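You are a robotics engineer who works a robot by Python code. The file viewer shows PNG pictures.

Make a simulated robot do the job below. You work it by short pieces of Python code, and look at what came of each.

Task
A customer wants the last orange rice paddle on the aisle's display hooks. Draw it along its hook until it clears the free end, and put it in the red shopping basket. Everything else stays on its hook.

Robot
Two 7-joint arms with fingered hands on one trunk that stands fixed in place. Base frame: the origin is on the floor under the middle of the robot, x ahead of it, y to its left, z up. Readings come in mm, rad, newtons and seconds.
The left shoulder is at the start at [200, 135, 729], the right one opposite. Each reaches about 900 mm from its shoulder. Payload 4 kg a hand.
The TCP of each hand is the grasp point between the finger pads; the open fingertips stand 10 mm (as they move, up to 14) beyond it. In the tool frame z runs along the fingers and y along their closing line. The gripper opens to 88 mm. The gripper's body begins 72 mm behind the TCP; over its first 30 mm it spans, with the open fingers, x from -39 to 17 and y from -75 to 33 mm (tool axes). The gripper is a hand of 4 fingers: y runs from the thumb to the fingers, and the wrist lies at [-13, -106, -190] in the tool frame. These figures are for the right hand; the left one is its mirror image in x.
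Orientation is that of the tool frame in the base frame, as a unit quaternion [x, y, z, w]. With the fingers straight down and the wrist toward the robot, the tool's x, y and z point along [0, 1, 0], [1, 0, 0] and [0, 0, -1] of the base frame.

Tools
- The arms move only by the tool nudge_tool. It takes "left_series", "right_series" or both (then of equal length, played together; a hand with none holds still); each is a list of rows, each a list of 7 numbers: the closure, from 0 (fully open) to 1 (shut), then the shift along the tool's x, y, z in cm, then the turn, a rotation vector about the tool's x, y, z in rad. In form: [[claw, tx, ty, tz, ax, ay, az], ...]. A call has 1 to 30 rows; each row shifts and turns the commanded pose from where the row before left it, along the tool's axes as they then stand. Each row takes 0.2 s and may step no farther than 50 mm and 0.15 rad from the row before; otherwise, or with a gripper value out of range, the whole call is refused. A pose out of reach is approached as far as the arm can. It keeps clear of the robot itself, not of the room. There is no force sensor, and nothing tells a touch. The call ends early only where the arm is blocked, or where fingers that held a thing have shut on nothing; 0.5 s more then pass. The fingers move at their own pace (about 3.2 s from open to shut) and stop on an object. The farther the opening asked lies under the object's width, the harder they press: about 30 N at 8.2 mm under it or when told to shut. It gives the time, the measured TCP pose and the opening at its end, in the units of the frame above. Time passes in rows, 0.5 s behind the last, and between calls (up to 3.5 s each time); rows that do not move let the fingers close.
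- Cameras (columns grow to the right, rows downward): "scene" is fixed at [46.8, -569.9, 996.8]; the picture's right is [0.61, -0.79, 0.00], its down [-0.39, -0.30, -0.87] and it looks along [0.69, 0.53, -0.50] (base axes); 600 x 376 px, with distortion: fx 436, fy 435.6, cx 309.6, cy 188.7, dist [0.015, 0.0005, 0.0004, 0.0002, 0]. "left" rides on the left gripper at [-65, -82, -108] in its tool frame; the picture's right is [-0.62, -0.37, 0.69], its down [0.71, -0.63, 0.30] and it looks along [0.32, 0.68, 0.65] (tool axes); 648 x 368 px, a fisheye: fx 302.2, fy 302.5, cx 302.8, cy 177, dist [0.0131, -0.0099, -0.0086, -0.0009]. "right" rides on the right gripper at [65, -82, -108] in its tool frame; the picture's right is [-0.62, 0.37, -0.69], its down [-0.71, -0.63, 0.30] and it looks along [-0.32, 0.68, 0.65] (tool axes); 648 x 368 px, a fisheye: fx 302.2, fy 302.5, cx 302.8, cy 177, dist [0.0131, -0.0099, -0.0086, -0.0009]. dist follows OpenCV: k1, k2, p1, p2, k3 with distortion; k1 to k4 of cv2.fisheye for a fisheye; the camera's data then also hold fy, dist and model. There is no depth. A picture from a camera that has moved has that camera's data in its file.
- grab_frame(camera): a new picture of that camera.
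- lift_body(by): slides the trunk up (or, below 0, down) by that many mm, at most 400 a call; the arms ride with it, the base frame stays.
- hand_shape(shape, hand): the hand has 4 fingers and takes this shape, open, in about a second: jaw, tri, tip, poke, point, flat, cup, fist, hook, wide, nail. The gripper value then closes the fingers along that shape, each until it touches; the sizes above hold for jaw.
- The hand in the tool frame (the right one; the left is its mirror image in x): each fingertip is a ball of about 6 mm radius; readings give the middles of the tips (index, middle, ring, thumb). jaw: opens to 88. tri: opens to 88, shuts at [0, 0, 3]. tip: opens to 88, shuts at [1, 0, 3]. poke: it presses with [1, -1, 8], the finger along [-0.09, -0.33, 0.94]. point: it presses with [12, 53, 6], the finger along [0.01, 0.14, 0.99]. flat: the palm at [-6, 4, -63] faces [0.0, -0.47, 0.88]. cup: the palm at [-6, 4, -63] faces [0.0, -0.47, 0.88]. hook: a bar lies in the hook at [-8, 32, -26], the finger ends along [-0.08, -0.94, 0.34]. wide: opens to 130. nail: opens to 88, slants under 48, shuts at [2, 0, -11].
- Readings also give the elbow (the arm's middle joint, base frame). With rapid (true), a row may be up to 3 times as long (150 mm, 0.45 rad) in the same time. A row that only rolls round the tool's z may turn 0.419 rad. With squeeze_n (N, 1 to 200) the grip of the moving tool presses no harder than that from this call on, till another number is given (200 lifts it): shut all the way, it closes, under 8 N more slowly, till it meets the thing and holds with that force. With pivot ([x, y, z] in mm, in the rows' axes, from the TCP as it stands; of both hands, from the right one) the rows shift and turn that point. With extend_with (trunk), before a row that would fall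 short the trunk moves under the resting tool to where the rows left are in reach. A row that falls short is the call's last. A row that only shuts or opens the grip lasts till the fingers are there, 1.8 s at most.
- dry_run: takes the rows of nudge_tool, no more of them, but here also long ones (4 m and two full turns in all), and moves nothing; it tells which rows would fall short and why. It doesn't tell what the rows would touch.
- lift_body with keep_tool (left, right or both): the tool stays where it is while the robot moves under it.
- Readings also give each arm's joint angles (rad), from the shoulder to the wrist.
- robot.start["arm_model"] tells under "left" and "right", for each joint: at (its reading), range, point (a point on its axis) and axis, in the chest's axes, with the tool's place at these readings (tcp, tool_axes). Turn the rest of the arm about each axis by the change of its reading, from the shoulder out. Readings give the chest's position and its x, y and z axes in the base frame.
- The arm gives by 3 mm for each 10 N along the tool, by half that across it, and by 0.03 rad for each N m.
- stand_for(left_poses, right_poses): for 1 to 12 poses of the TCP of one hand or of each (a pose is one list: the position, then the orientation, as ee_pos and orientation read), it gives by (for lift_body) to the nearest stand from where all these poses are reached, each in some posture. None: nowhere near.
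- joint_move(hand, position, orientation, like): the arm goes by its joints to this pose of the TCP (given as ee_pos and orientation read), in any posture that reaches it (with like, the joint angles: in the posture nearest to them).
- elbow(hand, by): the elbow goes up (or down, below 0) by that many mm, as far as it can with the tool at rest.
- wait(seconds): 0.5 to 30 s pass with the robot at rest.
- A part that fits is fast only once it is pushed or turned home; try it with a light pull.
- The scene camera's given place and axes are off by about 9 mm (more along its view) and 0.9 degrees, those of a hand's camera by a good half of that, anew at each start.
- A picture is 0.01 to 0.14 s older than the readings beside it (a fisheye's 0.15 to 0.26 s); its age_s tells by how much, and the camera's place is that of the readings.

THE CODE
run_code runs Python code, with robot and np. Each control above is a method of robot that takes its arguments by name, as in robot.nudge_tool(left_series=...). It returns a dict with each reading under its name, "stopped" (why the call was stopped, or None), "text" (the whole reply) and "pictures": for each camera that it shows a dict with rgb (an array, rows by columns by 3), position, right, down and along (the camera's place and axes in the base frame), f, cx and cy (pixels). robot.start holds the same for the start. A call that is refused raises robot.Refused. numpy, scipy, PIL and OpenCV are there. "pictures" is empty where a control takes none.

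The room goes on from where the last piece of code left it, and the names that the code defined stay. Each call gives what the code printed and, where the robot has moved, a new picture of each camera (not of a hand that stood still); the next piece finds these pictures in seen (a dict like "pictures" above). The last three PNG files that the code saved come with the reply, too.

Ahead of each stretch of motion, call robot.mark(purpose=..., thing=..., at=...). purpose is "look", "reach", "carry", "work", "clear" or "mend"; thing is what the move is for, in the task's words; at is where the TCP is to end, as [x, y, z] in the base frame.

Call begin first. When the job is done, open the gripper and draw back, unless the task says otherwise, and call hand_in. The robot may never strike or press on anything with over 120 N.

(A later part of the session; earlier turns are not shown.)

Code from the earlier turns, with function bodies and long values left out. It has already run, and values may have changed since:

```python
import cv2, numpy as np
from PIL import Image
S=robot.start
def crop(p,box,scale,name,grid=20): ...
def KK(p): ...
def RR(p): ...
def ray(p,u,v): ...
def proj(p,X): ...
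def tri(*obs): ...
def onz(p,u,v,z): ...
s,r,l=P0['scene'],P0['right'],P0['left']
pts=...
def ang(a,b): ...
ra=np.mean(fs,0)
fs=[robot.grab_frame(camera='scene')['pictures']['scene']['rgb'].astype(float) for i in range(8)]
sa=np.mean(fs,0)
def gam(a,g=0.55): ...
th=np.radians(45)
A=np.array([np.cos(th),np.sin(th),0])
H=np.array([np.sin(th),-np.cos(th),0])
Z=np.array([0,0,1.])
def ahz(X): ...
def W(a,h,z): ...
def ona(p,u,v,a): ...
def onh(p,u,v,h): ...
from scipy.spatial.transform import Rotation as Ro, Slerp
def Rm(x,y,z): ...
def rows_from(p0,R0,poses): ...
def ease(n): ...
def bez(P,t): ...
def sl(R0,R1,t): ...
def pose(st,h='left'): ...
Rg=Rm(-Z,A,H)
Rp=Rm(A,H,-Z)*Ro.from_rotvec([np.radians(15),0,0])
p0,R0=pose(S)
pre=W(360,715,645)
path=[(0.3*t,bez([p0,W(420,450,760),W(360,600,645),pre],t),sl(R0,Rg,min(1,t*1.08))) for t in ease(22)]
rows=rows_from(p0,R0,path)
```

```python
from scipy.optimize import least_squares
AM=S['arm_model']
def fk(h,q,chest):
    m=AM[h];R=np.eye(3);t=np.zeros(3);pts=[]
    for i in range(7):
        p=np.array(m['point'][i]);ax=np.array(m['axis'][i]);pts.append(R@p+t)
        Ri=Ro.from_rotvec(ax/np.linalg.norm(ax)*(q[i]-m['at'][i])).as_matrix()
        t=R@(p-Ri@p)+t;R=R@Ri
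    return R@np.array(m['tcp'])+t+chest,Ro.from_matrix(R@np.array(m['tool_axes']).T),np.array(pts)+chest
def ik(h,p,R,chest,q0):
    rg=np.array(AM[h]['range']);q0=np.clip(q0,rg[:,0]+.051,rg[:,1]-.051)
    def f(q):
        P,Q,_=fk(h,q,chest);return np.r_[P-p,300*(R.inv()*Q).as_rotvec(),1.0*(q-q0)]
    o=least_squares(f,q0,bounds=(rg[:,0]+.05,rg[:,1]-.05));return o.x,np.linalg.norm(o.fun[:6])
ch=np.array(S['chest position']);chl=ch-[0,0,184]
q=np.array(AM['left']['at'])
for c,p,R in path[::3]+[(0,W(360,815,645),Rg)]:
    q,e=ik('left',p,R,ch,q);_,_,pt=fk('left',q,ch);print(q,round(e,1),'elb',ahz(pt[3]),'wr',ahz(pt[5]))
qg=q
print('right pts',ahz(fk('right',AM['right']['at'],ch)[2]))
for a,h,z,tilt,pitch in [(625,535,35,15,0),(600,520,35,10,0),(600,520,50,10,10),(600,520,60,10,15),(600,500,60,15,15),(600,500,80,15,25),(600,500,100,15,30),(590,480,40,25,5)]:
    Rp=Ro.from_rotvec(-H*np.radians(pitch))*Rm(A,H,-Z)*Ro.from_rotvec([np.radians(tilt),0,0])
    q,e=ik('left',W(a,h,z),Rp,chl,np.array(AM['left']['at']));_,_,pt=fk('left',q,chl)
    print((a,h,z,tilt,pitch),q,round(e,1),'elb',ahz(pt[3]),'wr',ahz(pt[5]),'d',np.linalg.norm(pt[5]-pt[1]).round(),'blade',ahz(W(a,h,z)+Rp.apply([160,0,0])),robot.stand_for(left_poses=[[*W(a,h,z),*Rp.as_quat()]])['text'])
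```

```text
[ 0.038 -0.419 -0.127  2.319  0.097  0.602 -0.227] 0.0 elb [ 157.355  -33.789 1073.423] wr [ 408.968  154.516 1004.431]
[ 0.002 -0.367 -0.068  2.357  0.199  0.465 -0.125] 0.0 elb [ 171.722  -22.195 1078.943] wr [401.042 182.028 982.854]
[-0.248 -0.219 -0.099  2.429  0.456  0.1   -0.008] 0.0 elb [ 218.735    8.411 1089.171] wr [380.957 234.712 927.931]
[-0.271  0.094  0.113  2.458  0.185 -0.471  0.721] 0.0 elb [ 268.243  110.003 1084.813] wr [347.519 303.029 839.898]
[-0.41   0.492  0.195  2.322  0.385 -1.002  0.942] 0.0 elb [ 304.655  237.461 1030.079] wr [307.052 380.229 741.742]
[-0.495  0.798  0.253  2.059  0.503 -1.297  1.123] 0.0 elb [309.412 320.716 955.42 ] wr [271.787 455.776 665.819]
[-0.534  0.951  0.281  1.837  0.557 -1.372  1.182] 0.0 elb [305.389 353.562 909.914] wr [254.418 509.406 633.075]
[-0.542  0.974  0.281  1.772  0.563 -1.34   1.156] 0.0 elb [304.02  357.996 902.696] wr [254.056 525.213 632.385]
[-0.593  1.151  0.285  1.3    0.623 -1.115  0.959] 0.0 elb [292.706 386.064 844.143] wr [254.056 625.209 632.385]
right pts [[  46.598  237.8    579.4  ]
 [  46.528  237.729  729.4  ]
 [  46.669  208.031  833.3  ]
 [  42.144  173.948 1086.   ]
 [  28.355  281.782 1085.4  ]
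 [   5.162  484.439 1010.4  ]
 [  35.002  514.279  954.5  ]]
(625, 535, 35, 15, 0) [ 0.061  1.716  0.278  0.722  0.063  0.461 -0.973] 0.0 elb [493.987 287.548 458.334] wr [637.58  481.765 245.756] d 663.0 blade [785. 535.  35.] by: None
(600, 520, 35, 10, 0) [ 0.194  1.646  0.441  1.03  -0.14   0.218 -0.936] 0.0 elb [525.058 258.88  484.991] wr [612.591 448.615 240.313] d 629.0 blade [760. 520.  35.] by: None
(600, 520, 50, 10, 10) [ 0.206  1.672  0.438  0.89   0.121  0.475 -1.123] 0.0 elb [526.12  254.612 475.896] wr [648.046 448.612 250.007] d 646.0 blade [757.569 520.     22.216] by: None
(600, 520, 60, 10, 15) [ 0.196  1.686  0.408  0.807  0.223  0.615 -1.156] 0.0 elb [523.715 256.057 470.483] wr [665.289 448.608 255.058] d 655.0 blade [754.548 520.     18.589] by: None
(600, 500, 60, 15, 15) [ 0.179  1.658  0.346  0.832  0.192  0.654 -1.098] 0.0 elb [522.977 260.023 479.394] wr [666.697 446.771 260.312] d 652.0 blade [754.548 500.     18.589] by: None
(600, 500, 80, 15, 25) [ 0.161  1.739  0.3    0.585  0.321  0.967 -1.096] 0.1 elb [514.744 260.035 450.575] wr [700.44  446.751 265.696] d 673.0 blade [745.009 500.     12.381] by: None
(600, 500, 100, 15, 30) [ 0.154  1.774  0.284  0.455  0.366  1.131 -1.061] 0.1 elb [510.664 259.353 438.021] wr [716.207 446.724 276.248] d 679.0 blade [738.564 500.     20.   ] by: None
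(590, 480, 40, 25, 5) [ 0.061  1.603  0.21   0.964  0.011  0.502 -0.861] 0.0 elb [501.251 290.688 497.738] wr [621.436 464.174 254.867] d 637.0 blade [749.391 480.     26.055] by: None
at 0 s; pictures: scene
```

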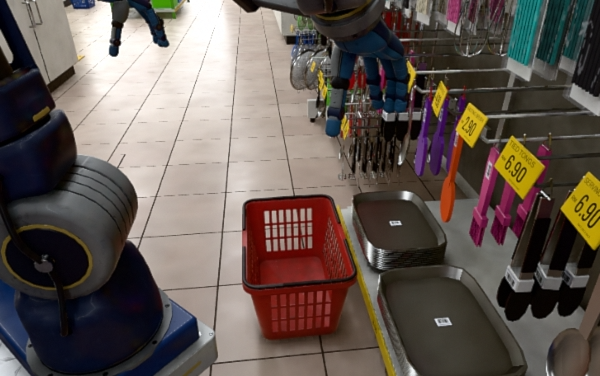

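```python
Rp=Rm(A,H,-Z)*Ro.from_rotvec([np.radians(12),0,0])
for z in (35,100,150,200,250,300,400):
    print(z,robot.stand_for(left_poses=[[*W(610,530,z),*Rp.as_quat()]])['text'])
for z in (35,35+180,35+150):
    print(z,robot.dry_run(left_series=rows_from(p0,R0,[(0,W(610,530,500),Rp),(0,W(610,530,z),Rp)]))['text'])
```

```text
35 by: None
100 by: None
150 by: -100.0
200 by: -100.0
250 by: -100.0
300 by: -100.0
400 by: -100.0
35 left hand would fall short: row 2 (row 2: joint 2 at its end (1 is at the shoulder); short by 105.0 mm and 0.0 rad; the last pose is in reach with the trunk moved by -150.0 mm; with extend_with the robot looks for a place from which the rows are in reach)
left fingertips at the last pose, as now bent (base frame): [[837.0, 18.0, 24.0], [848.0, 28.0, 23.0], [858.0, 37.0, 26.0], [773.0, 90.0, 45.0]]
215 every row is in reach
left fingertips at the last pose, as now bent (base frame): [[837.0, 18.0, 204.0], [848.0, 28.0, 203.0], [858.0, 37.0, 206.0], [772.0, 90.0, 225.0]]
185 every row is in reach
left fingertips at the last pose, as now bent (base frame): [[837.0, 18.0, 174.0], [848.0, 28.0, 173.0], [858.0, 37.0, 176.0], [772.0, 90.0, 195.0]]
at 0 s; pictures: scene
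```

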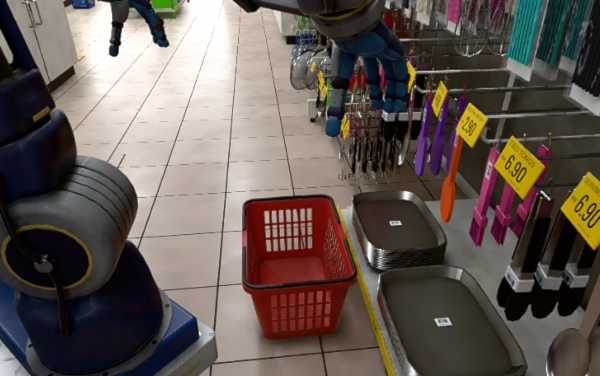

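```python
robot.mark(purpose="reach",thing="orange rice paddle",at=[float(x) for x in W(360,815,645)])
o=robot.nudge_tool(left_series=rows)
print(o['text']); print(ahz(o['left_ee_pos']))
```

```text
clock: 5.8
left_ee_pos: [759.6, -251.0, 645.5]
left_orientation: [0.272, 0.654, -0.272, 0.652]
left_grip_width: 60.7
left_shape: jaw
left_fingertips: [[-3.8, 36.6, 3.0], [9.2, 36.4, 3.9], [23.0, 36.9, -0.2], [0.2, -37.3, 2.7]]
left_joint angles: [-1.007, 0.977, -0.349, 1.775, 0.737, -1.068, 1.518]
left_elbow: [381.1, -126.9, 898.6]
right_ee_pos: [452.2, -325.7, 818.5]
right_orientation: [0.707, 0.708, 0.0, -0.001]
right_grip_width: 88.0
right_shape: jaw
right_fingertips: [[5.5, 49.1, 1.6], [-8.1, 49.5, 3.2], [-22.9, 50.4, -0.3], [-0.3, -49.8, 2.2]]
right_joint angles: [0.792, -0.278, -0.124, 2.197, 0.611, 0.895, -1.23]
right_elbow: [154.1, -89.8, 1081.8]
left joints allow a turn about the tool's z of: [4.538, -6.283]
trunk travel left (down, up): [-184.0, 586.0]
chest position: [200.0, 0.1, 728.5]
chest axes: [[1.0, 0.0, -0.0012], [0.0, 1.0, 0.0005], [0.0012, -0.0005, 1.0]]
[359.635 714.602 645.5  ]
at 6 s; pictures: scene, left
```

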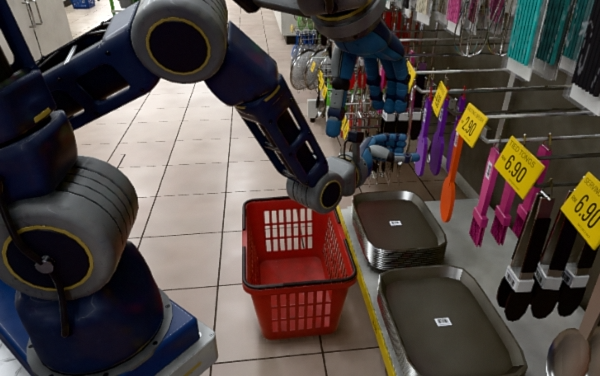

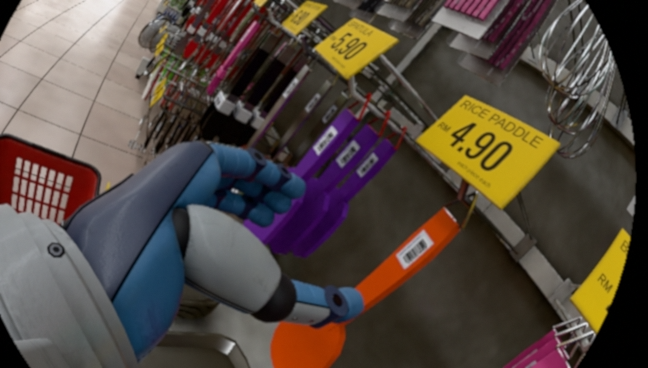

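```python
def avg(cam,n=6):
    ps=[robot.grab_frame(camera=cam)['pictures'][cam] for i in range(n)]
    p=dict(ps[-1]);p['rgb']=np.mean([x['rgb'].astype(float) for x in ps],0);return p
l1=avg('left');s1=avg('scene');o1=o
print(ahz(l1['position']))
crop(gam(l1['rgb'],.6),(405,85,570,245),7,'a.png',10)
crop(gam(l1['rgb'],.7),(260,160,490,368),5,'b.png',10)
crop(gam(s1['rgb'],.7),(350,110,480,200),9,'c.png',5)
p,R=pose(o)
tips=p+R.apply(o['left_fingertips']);print(proj(l1,tips),proj(s1,tips))
```

```text
[275.135 606.061 712.   ]
[[291.938 180.168]
 [279.998 196.248]
 [261.486 209.505]
 [344.046 292.512]] [[402.895 141.554]
 [402.653 147.588]
 [399.846 153.871]
 [414.772 159.613]]
at 6 s; pictures: a.png, b.png, c.png
```

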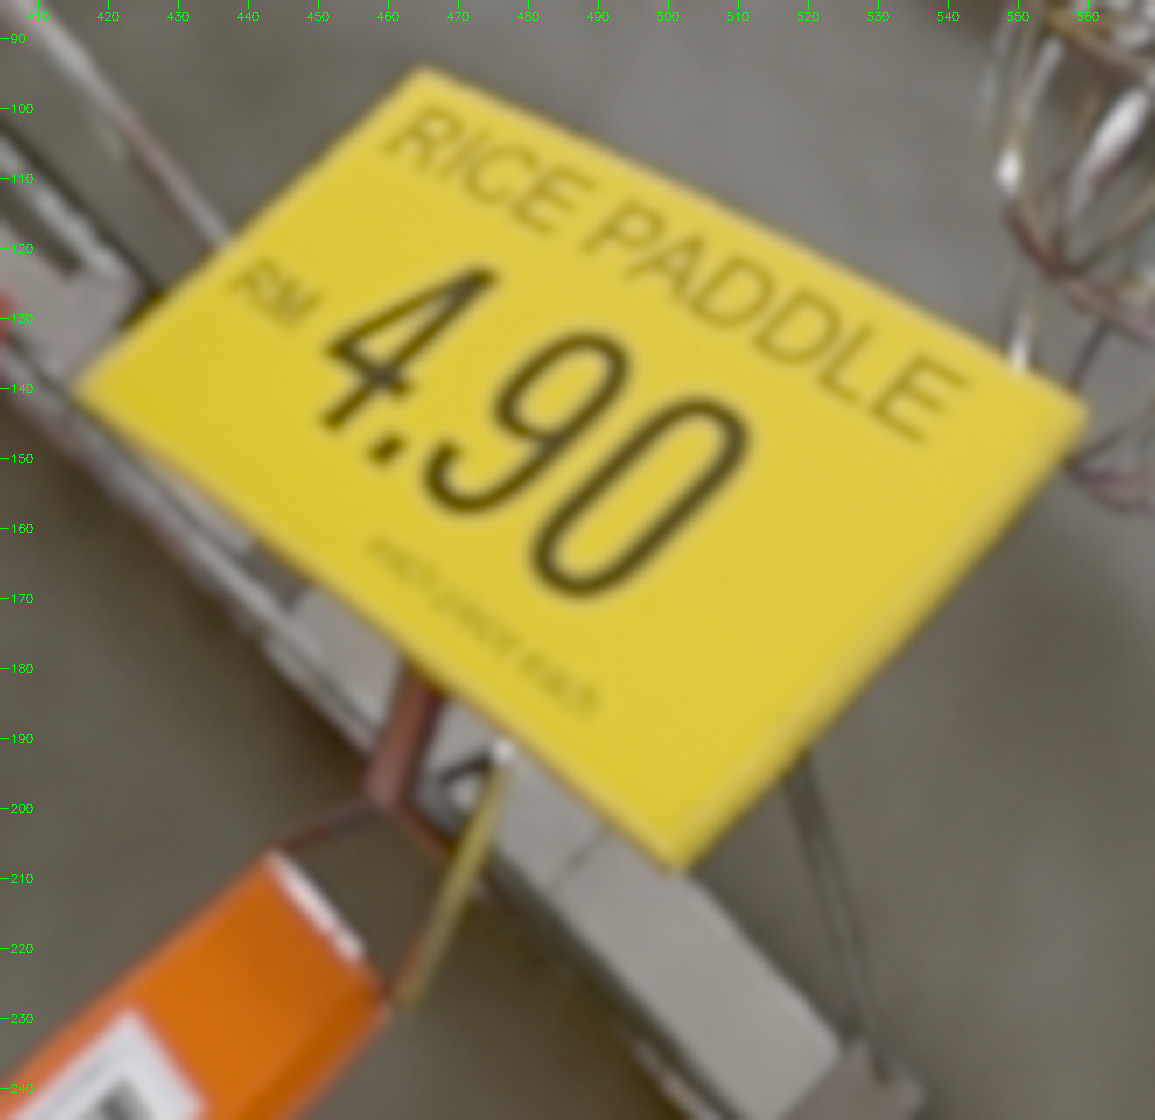

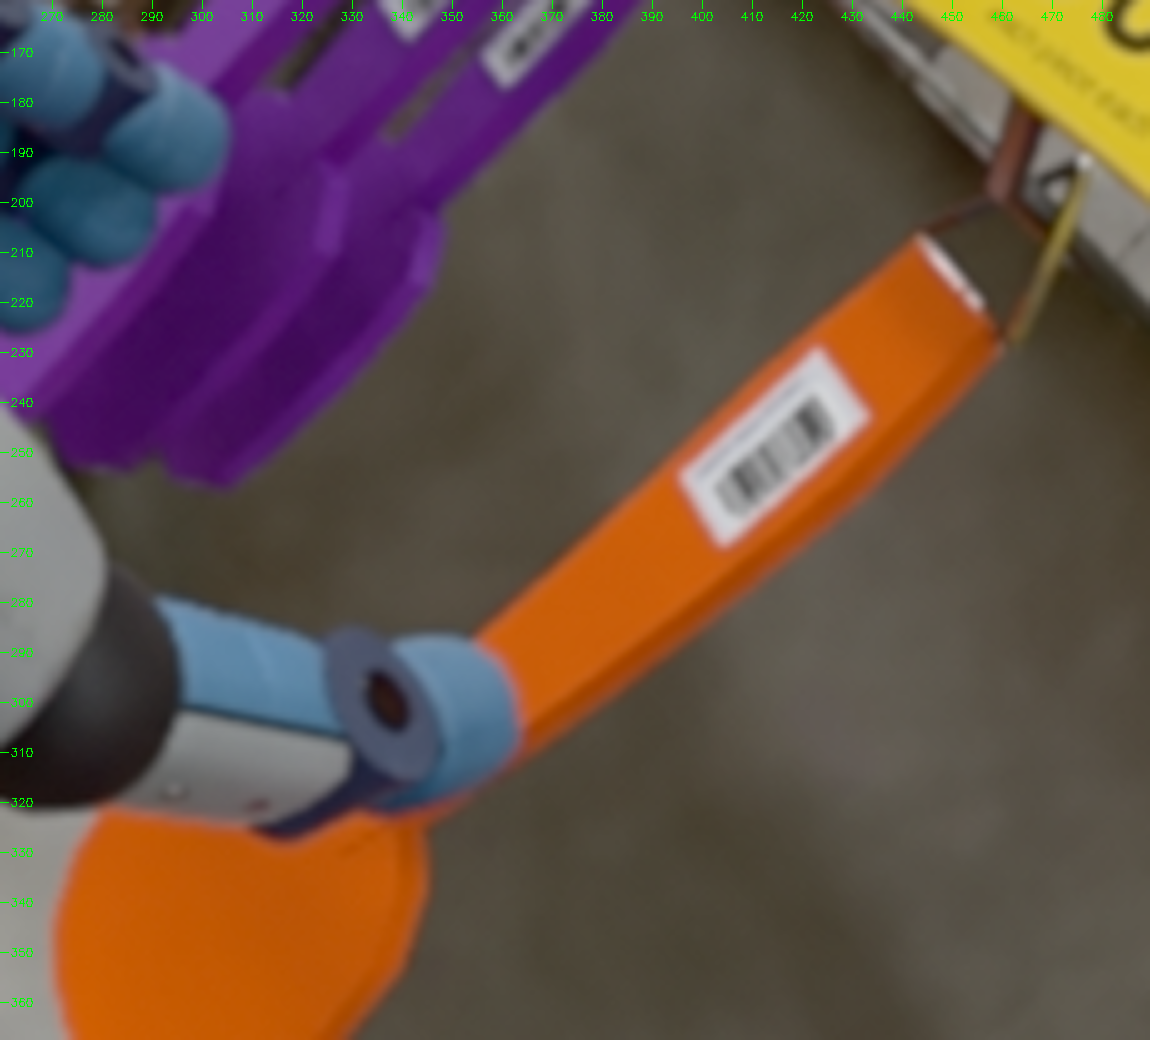

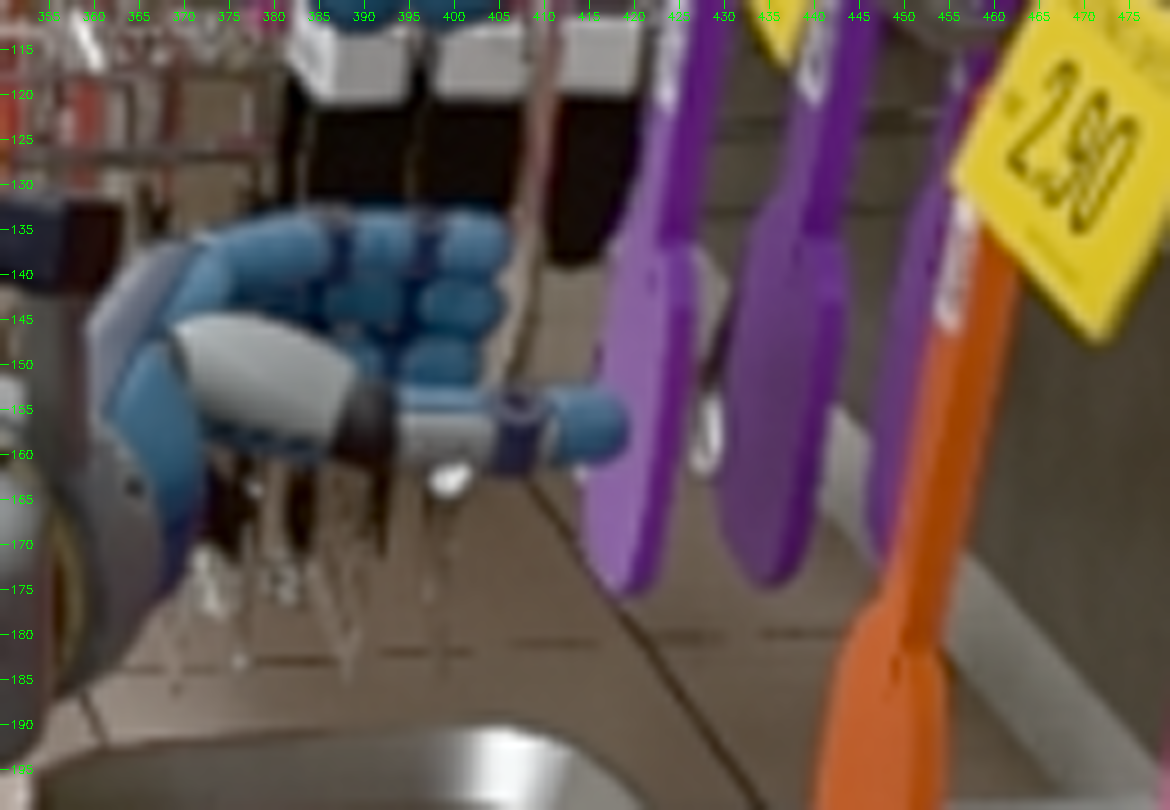

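```python
crop(gam(l1['rgb'],.7),(290,10,440,190),6,'a.png',10)
crop(gam(l1['rgb'],.7),(0,125,120,235),8,'b.png',10)
im=[]
crop(gam(sa,.7),(95,0,185,70),6,'t1.png',10);crop(gam(sa,.7),(320,75,410,145),6,'t2.png',10)
crop(gam(ra,.7),(305,140,395,210),6,'t3.png',10);crop(gam(ra,.7),(220,295,310,365),6,'t4.png',10)
crop(gam(l['rgb'],.7),(225,150,315,220),6,'t5.png',10);crop(gam(l['rgb'],.7),(300,285,390,355),6,'t6.png',10)
T=[np.array(Image.open(f't{i}.png')) for i in range(1,7)]
import os
for i in range(1,7): os.remove(f't{i}.png')
Image.fromarray(np.vstack([np.hstack(T[i:i+2]) for i in (0,2,4)])).save('c.png')
for h,c in (('left',l),('right',r)):
    p,R=pose(S,h);t=p+R.apply(S[h+'_fingertips']);print(h,proj(s,t),proj(c,t))
```

```text
left [[167.378  50.036]
 [163.135  49.572]
 [158.792  47.011]
 [117.887  58.27 ]] [[283.959 168.715]
 [271.169 185.327]
 [255.572 198.228]
 [352.966 321.531]]
right [[376.536 108.45 ]
 [386.439 111.969]
 [398.128 111.58 ]
 [333.817 134.895]] [[319.241 167.416]
 [330.81  183.796]
 [349.056 197.739]
 [247.372 323.221]]
at 6 s; pictures: a.png, b.png, c.png
```

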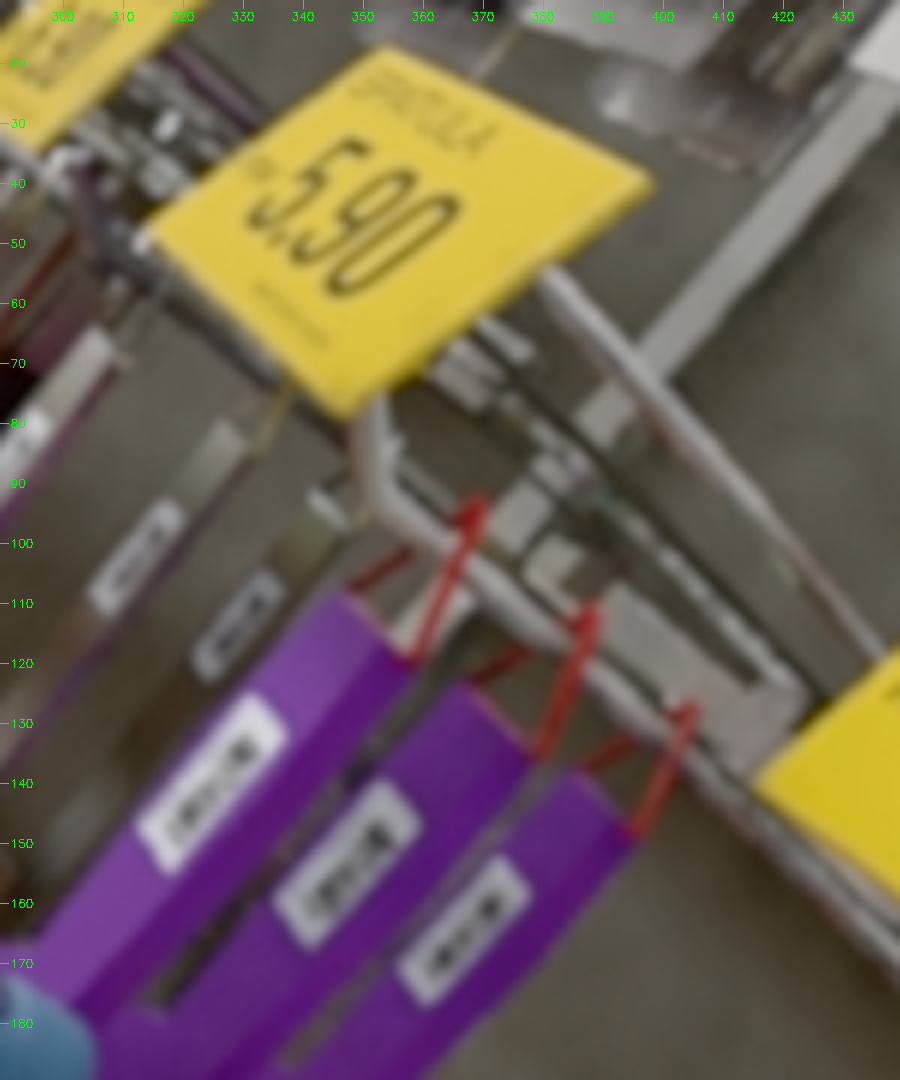

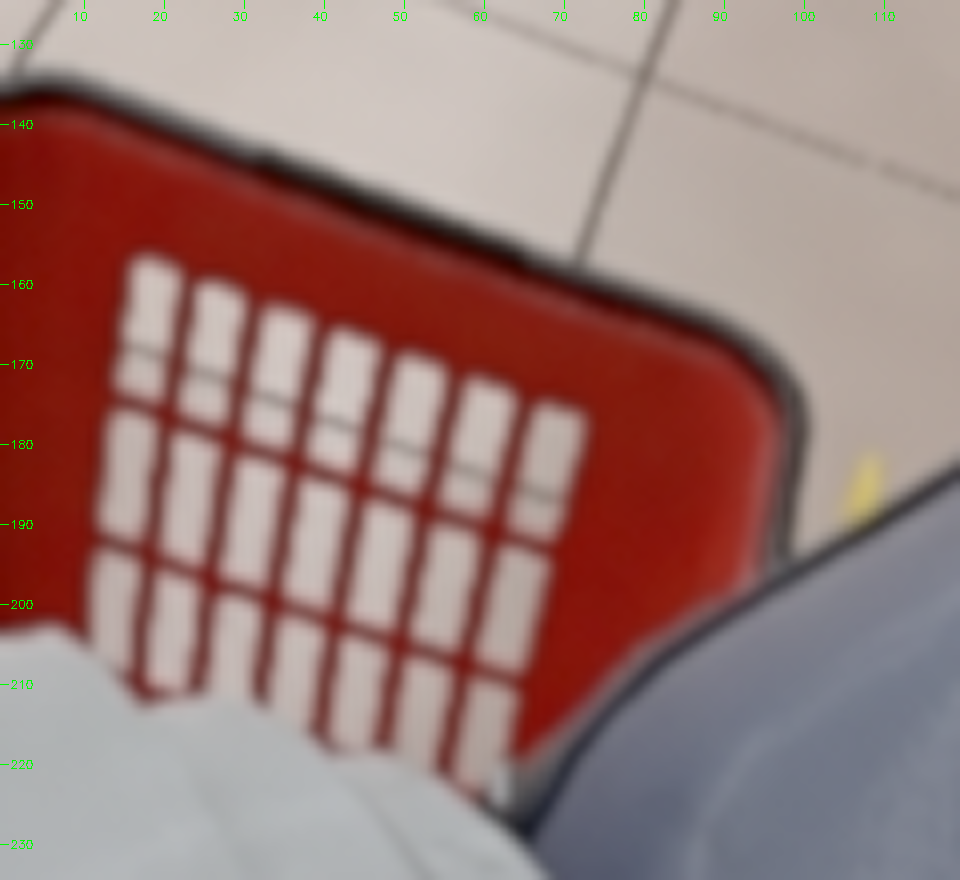

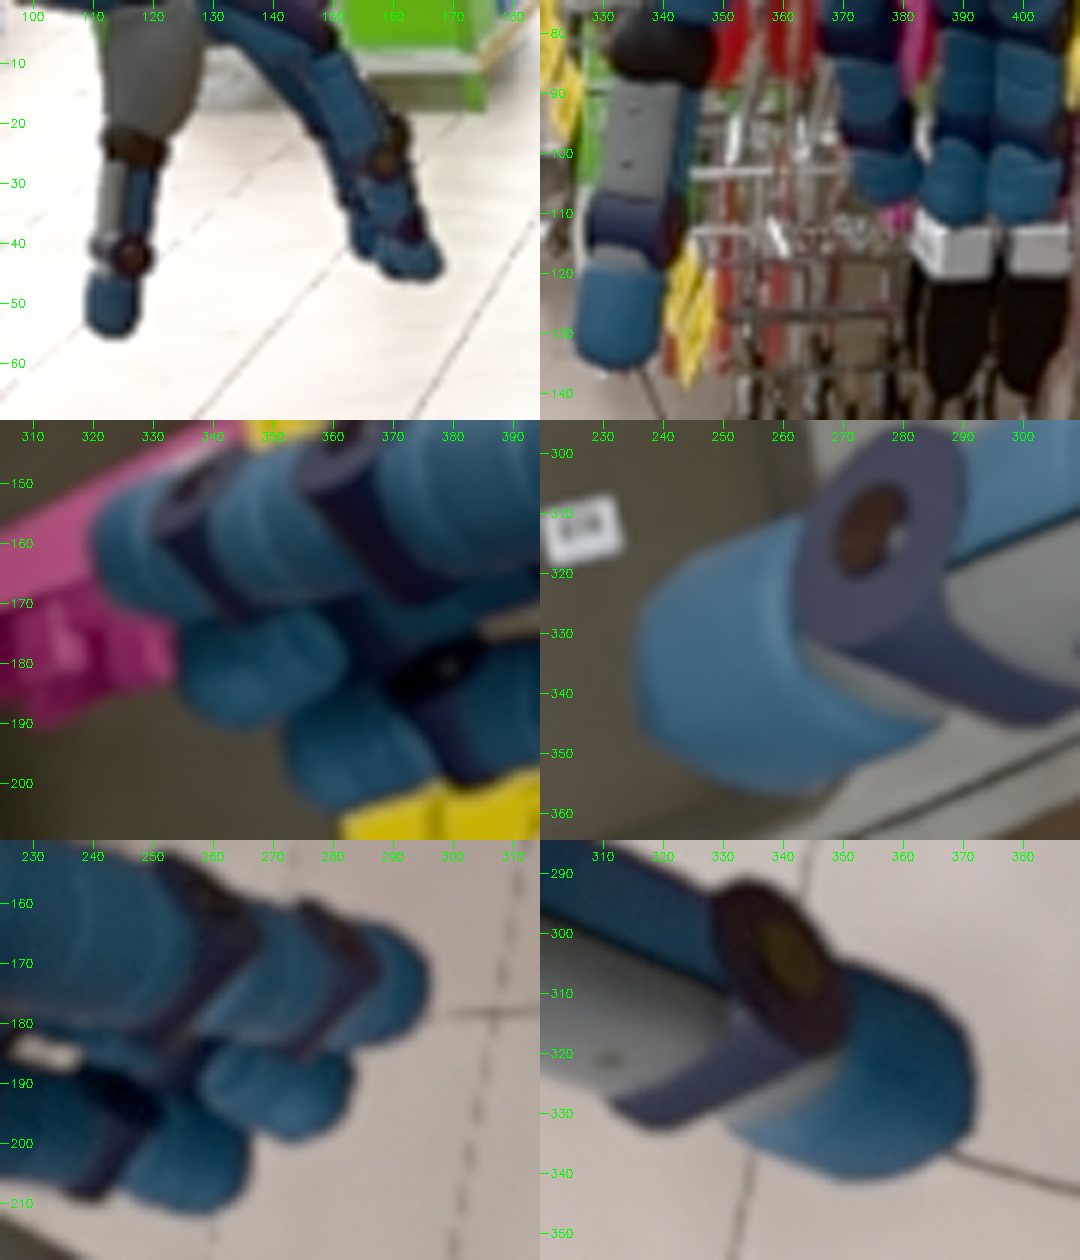

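```python
V={'s':(s,'s'),'r':(r,'r'),'l0':(l,'l'),'l1':(l1,'l')}
F={'tagTL':{'s':(440.7,80),'r':(346.5,21),'l1':(465,93.7)},'tagTR':{'s':(447.3,91),'r':(355.8,53),'l1':(559,142.5)},
'tagBR':{'s':(436.5,117),'r':(324.5,68.3),'l1':(501,209.3)},'tagBL':{'s':(431.3,104),'r':(319,35.7),'l1':(415,140)},
'label':{'s':(455.7,138),'r':(317.3,79.3),'l1':(414.3,249)},
'plab1':{'s':(424.2,114.3),'r':(297.7,21),'l1':(325,140)},'plab2':{'s':(440.3,114),'r':(311,28.7),'l1':(347.5,153.5)},
'apex':{'r':(345.5,62),'l1':(476.3,191.7)},
'papex1':{'s':(430.8,86.5),'l1':(369,93.5)},'papex2':{'s':(447.5,86.3),'r':(335.5,13),'l1':(388,111.5)},'papex3':{'s':(464.2,86),'r':(347,20),'l1':(404.5,127.5)},
't29BL':{'s':(455.2,129),'r':(337,104),'l1':(570,298)},'t29TL':{'s':(468.7,101.7),'r':(371,90.7),'l1':(622.5,227.5)},
't59TR':{'s':(415.5,72),'l1':(398,40)},'t59BR':{'s':(408,92.5),'l1':(346.5,79.5)},'t59TL':{'s':(407.5,60.5),'l1':(353.5,17)},
'winTL':{'s':(263.5,210.3),'r':(92,4.5),'l0':(366.5,195),'l1':(16.3,155.7)},'winTR':{'s':(311,207.5),'r':(137.5,14.5),'l0':(372,145),'l1':(73,176)},
'winBL':{'s':(266.5,251),'r':(82,41),'l0':(396,205)},'winBR':{'s':(311.7,247.7),'r':(123.5,48.5),'l0':(400.5,159.5)},
'h1':{'s':(244,230),'r':(65,28.5),'l0':(406,211)},'h2':{'s':(243.5,246),'r':(57,50),'l0':(436,210.5)},'h3':{'s':(338.5,223),'r':(155,46.5),'l0':(411.5,112)},'h4':{'s':(345,238.5),'r':(153,68),'l0':(438.5,106)},
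'tl1':{'s':(395,223),'r':(203.3,61.7),'l0':(413.3,66.7)},'tl2':{'s':(443,321.7),'r':(208.5,177.5),'l0':(532.2,43.2)}}
def tipsW(st,h): p,R=pose(st,h);return p+R.apply(st[h+'_fingertips'])
KN=[]
for X,uv in zip(tipsW(o1,'left'),[(402.5,136.5),(402,143),(399.5,149.5),(415.5,157)]): KN.append(('s',X,uv,1))
for X,uv in zip(tipsW(o1,'left'),[(294,186),(280,201),(263,214),(349,301)]): KN.append(('l1',X,uv,3))
t=tipsW(S,'left');KN+=[('s',t[0],(164.8,43),1),('s',t[3],(113.5,52.3),1)]
for X,uv in zip(t,[(285.5,173.5),(273,189),(256,201.5),(355,325)]): KN.append(('l0',X,uv,3))
t=tipsW(S,'right')
for X,uv in zip(t,[(377.5,103.5),(388.3,106.5),(400,106.5),(332.8,130)]): KN.append(('s',X,uv,1.3))
for X,uv in zip(t,[(330.5,161),(344.5,180),(362.5,194),(253,335)]): KN.append(('r',X,uv,5))
def corr(p,x):
    q=dict(p);R=RR(p);q['position']=p['position']+R@x[:3];R=R@Ro.from_rotvec(x[3:]/1000).as_matrix()
    q['right'],q['down'],q['along']=R.T;return q
def ba():
    names=list(F);X0=np.array([tri(*[(V[v][0],*uv) for v,uv in F[k].items()])[0] for k in names]);vs=list(V);nv=len(vs)
    def cams(x):
        c={'s':x[:6],'r':x[6:12],'l':x[12:18]};return {v:corr(V[v][0],c[V[v][1]]+x[18+6*i:24+6*i]) for i,v in enumerate(vs)},c
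    def f(x):
        C,_=cams(x);X=x[18+6*nv:].reshape(-1,3);res=[]
        for i,k in enumerate(names):
            for v,uv in F[k].items(): res.append((proj(C[v],X[i])[0]-uv)/(0.5 if v=='s' else 0.8))
        for v,P,uv,sg in KN: res.append((proj(C[v],P)[0]-uv)/sg)
        return np.r_[np.concatenate(res),x[:18]/np.array([5,5,9,9,9,9]+[3,3,4,5,5,5]*2),x[18:18+6*nv]/np.array([.5,.5,.5,1.5,1.5,1.5]*nv)]
    o=least_squares(f,np.r_[np.zeros(18+6*nv),X0.ravel()],loss='soft_l1',f_scale=1.5)
    C,c=cams(o.x);print('cost',o.cost,len(o.fun),c)
    sd=np.sqrt(np.diag(np.linalg.inv(o.jac.T@o.jac)))[18+6*nv:].reshape(-1,3)
    X=dict(zip(names,o.x[18+6*nv:].reshape(-1,3)))
    for i,k in enumerate(names): print(k,ahz(X[k]).round(1),sd[i].round(1),[tuple((proj(C[v],X[k])[0]-uv).round(1).tolist()) for v,uv in F[k].items()])
    print([(v,(proj(C[v],P)[0]-uv).round(1).tolist()) for v,P,uv,sg in KN])
    return C,c,X
C,cc,XX=ba()
a0=ahz(XX['apex'])[0];h0=ahz(XX['label'])[1]
for k,q in {'tip':(447,108),'bend':(455,114),'rod1':(490,112),'rod2':(580,108),'up1':(455,92),'neck':(451,181),'bot':(445,221)}.items(): print(' s',k,ona(C['s'],*q,a0))
for k,q in {'bend':(459.5,198),'ramp':(465,182),'rod':(468,206),'far':(528,240)}.items(): print(' l',k,ona(C['l1'],*q,a0))
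for k,q in {'TL':(443,206),'TR':(456,222),'midL':(380,266.5),'midR':(393,282),'lowL':(355,287),'lowR':(365,304)}.items(): print(' l',k,onh(C['l1'],*q,h0))
```

```text
cost 28.411331816884033 236 {'s': array([ -1.287,  -0.448,   8.052, -10.109,   4.304,  -1.825]), 'r': array([-4.345,  2.179, 12.924, -2.608, -3.252,  2.657]), 'l': array([-1.192, -3.986, -2.021, -2.254,  1.226,  1.96 ])}
tagTL [389.6 773.9 762.4] [2.4 0.8 0.9] [(-0.1, -0.2), (0.1, 0.3), (-0.1, 0.1)]
tagTR [314.9 754.8 767.6] [1.9 0.8 1. ] [(-0.1, -1.0), (-0.6, -0.1), (-0.0, 0.4)]
tagBR [312.6 742.7 721.6] [1.8 0.8 0.9] [(0.1, -0.1), (-0.2, 0.1), (0.0, 0.0)]
tagBL [387.7 762.6 716.2] [2.5 0.7 1. ] [(-0.0, 0.7), (0.7, -0.0), (-0.0, -0.4)]
label [351.7 804.7 661.6] [2.4 0.9 1.2] [(-0.0, 0.2), (0.1, -0.2), (0.1, -0.1)]
plab1 [482.1 791.3 660.7] [4.1 1.  1.5] [(0.0, -0.0), (0.0, 0.3), (-0.1, -0.2)]
plab2 [481.3 826.6 660.4] [4.  0.9 1.5] [(0.0, -0.2), (-0.2, 0.0), (-0.0, 0.2)]
apex [350.7 807.1 720.8] [3.3 1.3 1. ] [(-0.0, 0.1), (-0.0, -0.1)]
papex1 [484.1 797.5 720.2] [3.7 1.  1.2] [(-0.0, -0.0), (0.0, 0.1)]
papex2 [483.3 833.2 719.4] [3.6 1.  1.2] [(-0.1, 0.0), (-0.1, -0.9), (0.2, 0.4)]
papex3 [482.8 869.3 719. ] [3.7 0.9 1.3] [(-0.0, -0.1), (0.1, 0.4), (-0.1, -0.0)]
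t29BL [259.3 753.1 720.7] [1.7 0.9 0.9] [(-0.1, 0.1), (0.4, -0.1), (-0.0, 0.1)]
t29TL [260.1 767.8 765.2] [1.7 0.9 0.9] [(0.2, 0.2), (-0.4, 0.3), (0.1, -0.4)]
t59TR [442.3 745.4 762.7] [3.  0.9 1. ] [(0.3, 0.3), (-0.1, -0.4)]
t59BR [451.6 740.2 716.9] [5.4 1.3 1.2] [(0.8, 1.6), (-0.1, -1.1)]
t59TL [518.  753.  766.3] [3.7 1.3 1.1] [(-0.2, -0.1), (0.1, 0.2)]
winTL [874.9 439.  187.7] [4.2 4.6 5.8] [(-0.6, 0.3), (0.4, -0.0), (-0.2, -1.0), (0.1, -0.0)]
winTR [878.9 602.5 185.1] [5.4 4.  6.1] [(-0.0, -0.1), (-0.5, 0.2), (-0.5, -0.4), (-0.0, 0.4)]
winBL [852.9 442.3  31.9] [5.3 5.  7.8] [(-0.2, 0.2), (0.4, -0.4), (0.2, -0.2)]
winBR [850.7 603.1  34.2] [6.2 4.3 7.9] [(0.3, -0.2), (-0.4, 0.1), (0.1, 0.4)]
h1 [716.9 379.3 225.6] [3.4 3.6 5.1] [(0.1, 0.0), (-0.4, -0.2), (0.0, -0.1)]
h2 [630.8 378.4 232.4] [2.8 3.  4.6] [(0.1, -0.1), (-0.1, 0.1), (-0.0, 0.1)]
h3 [720.5 667.7 224.7] [5.  2.8 5.4] [(0.3, -0.1), (-0.3, -0.2), (0.3, 0.3)]
h4 [634.3 669.2 228.9] [4.3 2.4 4.9] [(-0.2, 0.1), (0.6, -0.1), (0.1, 0.1)]
tl1 [727.6 849.9 204.4] [6.2 2.5 5.9] [(-0.0, -0.1), (0.3, 0.3), (0.0, 0.3)]
tl2 [332.5 849.8 190.7] [3.9 1.8 5.1] [(0.1, -0.1), (0.1, 0.0), (0.2, 0.5)]
[('s', [0.1, 0.5]), ('s', [0.3, 0.1]), ('s', [-0.0, -0.1]), ('s', [-0.8, -1.7]), ('l1', [-0.1, 0.9]), ('l1', [2.1, 1.6]), ('l1', [0.8, 1.6]), ('l1', [-3.2, -2.2]), ('s', [-0.5, 0.4]), ('s', [0.4, -0.8]), ('l0', [0.1, 0.6]), ('l0', [-0.1, 1.4]), ('l0', [1.5, 1.6]), ('l0', [-0.6, 0.8]), ('s', [-0.5, -0.4]), ('s', [-1.3, 0.2]), ('s', [-1.0, -0.2]), ('s', [0.9, -0.1]), ('r', [-1.0, 0.7]), ('r', [-2.9, -0.6]), ('r', [-1.6, 0.4]), ('r', [1.3, -1.7])]
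 s tip [350.701 776.961 722.401]
 s bend [350.701 794.173 710.257]
 s rod1 [350.701 860.83  711.062]
 s rod2 [ 350.701 1037.486  710.823]
 s up1 [350.701 786.667 751.509]
 s neck [350.701 811.375 569.416]
 s bot [350.701 815.131 472.872]
 l bend [350.701 792.077 709.691]
 l ramp [350.701 779.988 719.259]
 l rod [350.701 815.567 709.633]
 l far [ 350.701 1227.048  743.841]
 l TL [360.336 804.734 696.984]
 l TR [344.894 804.734 696.516]
 l midL [359.454 804.734 632.029]
 l midR [343.106 804.734 634.097]
 l lowL [359.915 804.734 604.77 ]
 l lowR [343.365 804.734 605.049]
at 6 s; pictures: none, as the robot has not moved
```

```python
cur=pre.copy()
g=W(351.5,806,625)
robot.mark(purpose="reach",thing="orange rice paddle",at=[float(x) for x in g])
path=[(0.3+0.2*t,bez([cur,W(352,750,626),g],t),Rg) for t in ease(8)]
o=robot.nudge_tool(left_series=rows_from(cur,Rg,path));cur=g.copy()
print(o['stopped'],ahz(o['left_ee_pos']),o['left_orientation'],o['left_grip_width'],o['left_fingertips'])
l2=avg('left');s2=avg('scene');o2=o
crop(gam(l2['rgb'],.7),(270,0,560,300),4,'a.png',10)
crop(gam(s2['rgb'],.7),(400,100,500,230),8,'b.png',5)
c2=corr(l2,cc['l'])
for k in ('label','apex','tagBL','tagBR','plab1','plab2','papex1','papex2','papex3'): print(k,proj(c2,XX[k]))
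print(proj(c2,tipsW(o2,'left')),proj(C['s'],tipsW(o2,'left')))
```

```text
None [351.149 806.526 626.1  ] [0.272, 0.654, -0.272, 0.652] 44.2 [[-5.1, 28.2, 3.8], [9.5, 27.8, 3.1], [23.0, 27.7, 0.0], [-0.3, -28.0, 2.4]]
label [[355.605 185.536]]
apex [[446.136  92.086]]
tagBL [[338.552  12.83 ]]
tagBR [[461.837  18.387]]
plab1 [[257.648  68.837]]
plab2 [[291.111  90.413]]
papex1 [[310.853  11.263]]
papex2 [[340.554  38.312]]
papex3 [[365.822  62.382]]
[[301.367 194.567]
 [285.265 212.2  ]
 [267.958 226.355]
 [337.895 282.48 ]] [[449.945 146.627]
 [448.439 153.435]
 [445.836 159.634]
 [460.837 161.624]]
at 8 s; pictures: scene, left, a.png, b.png
```

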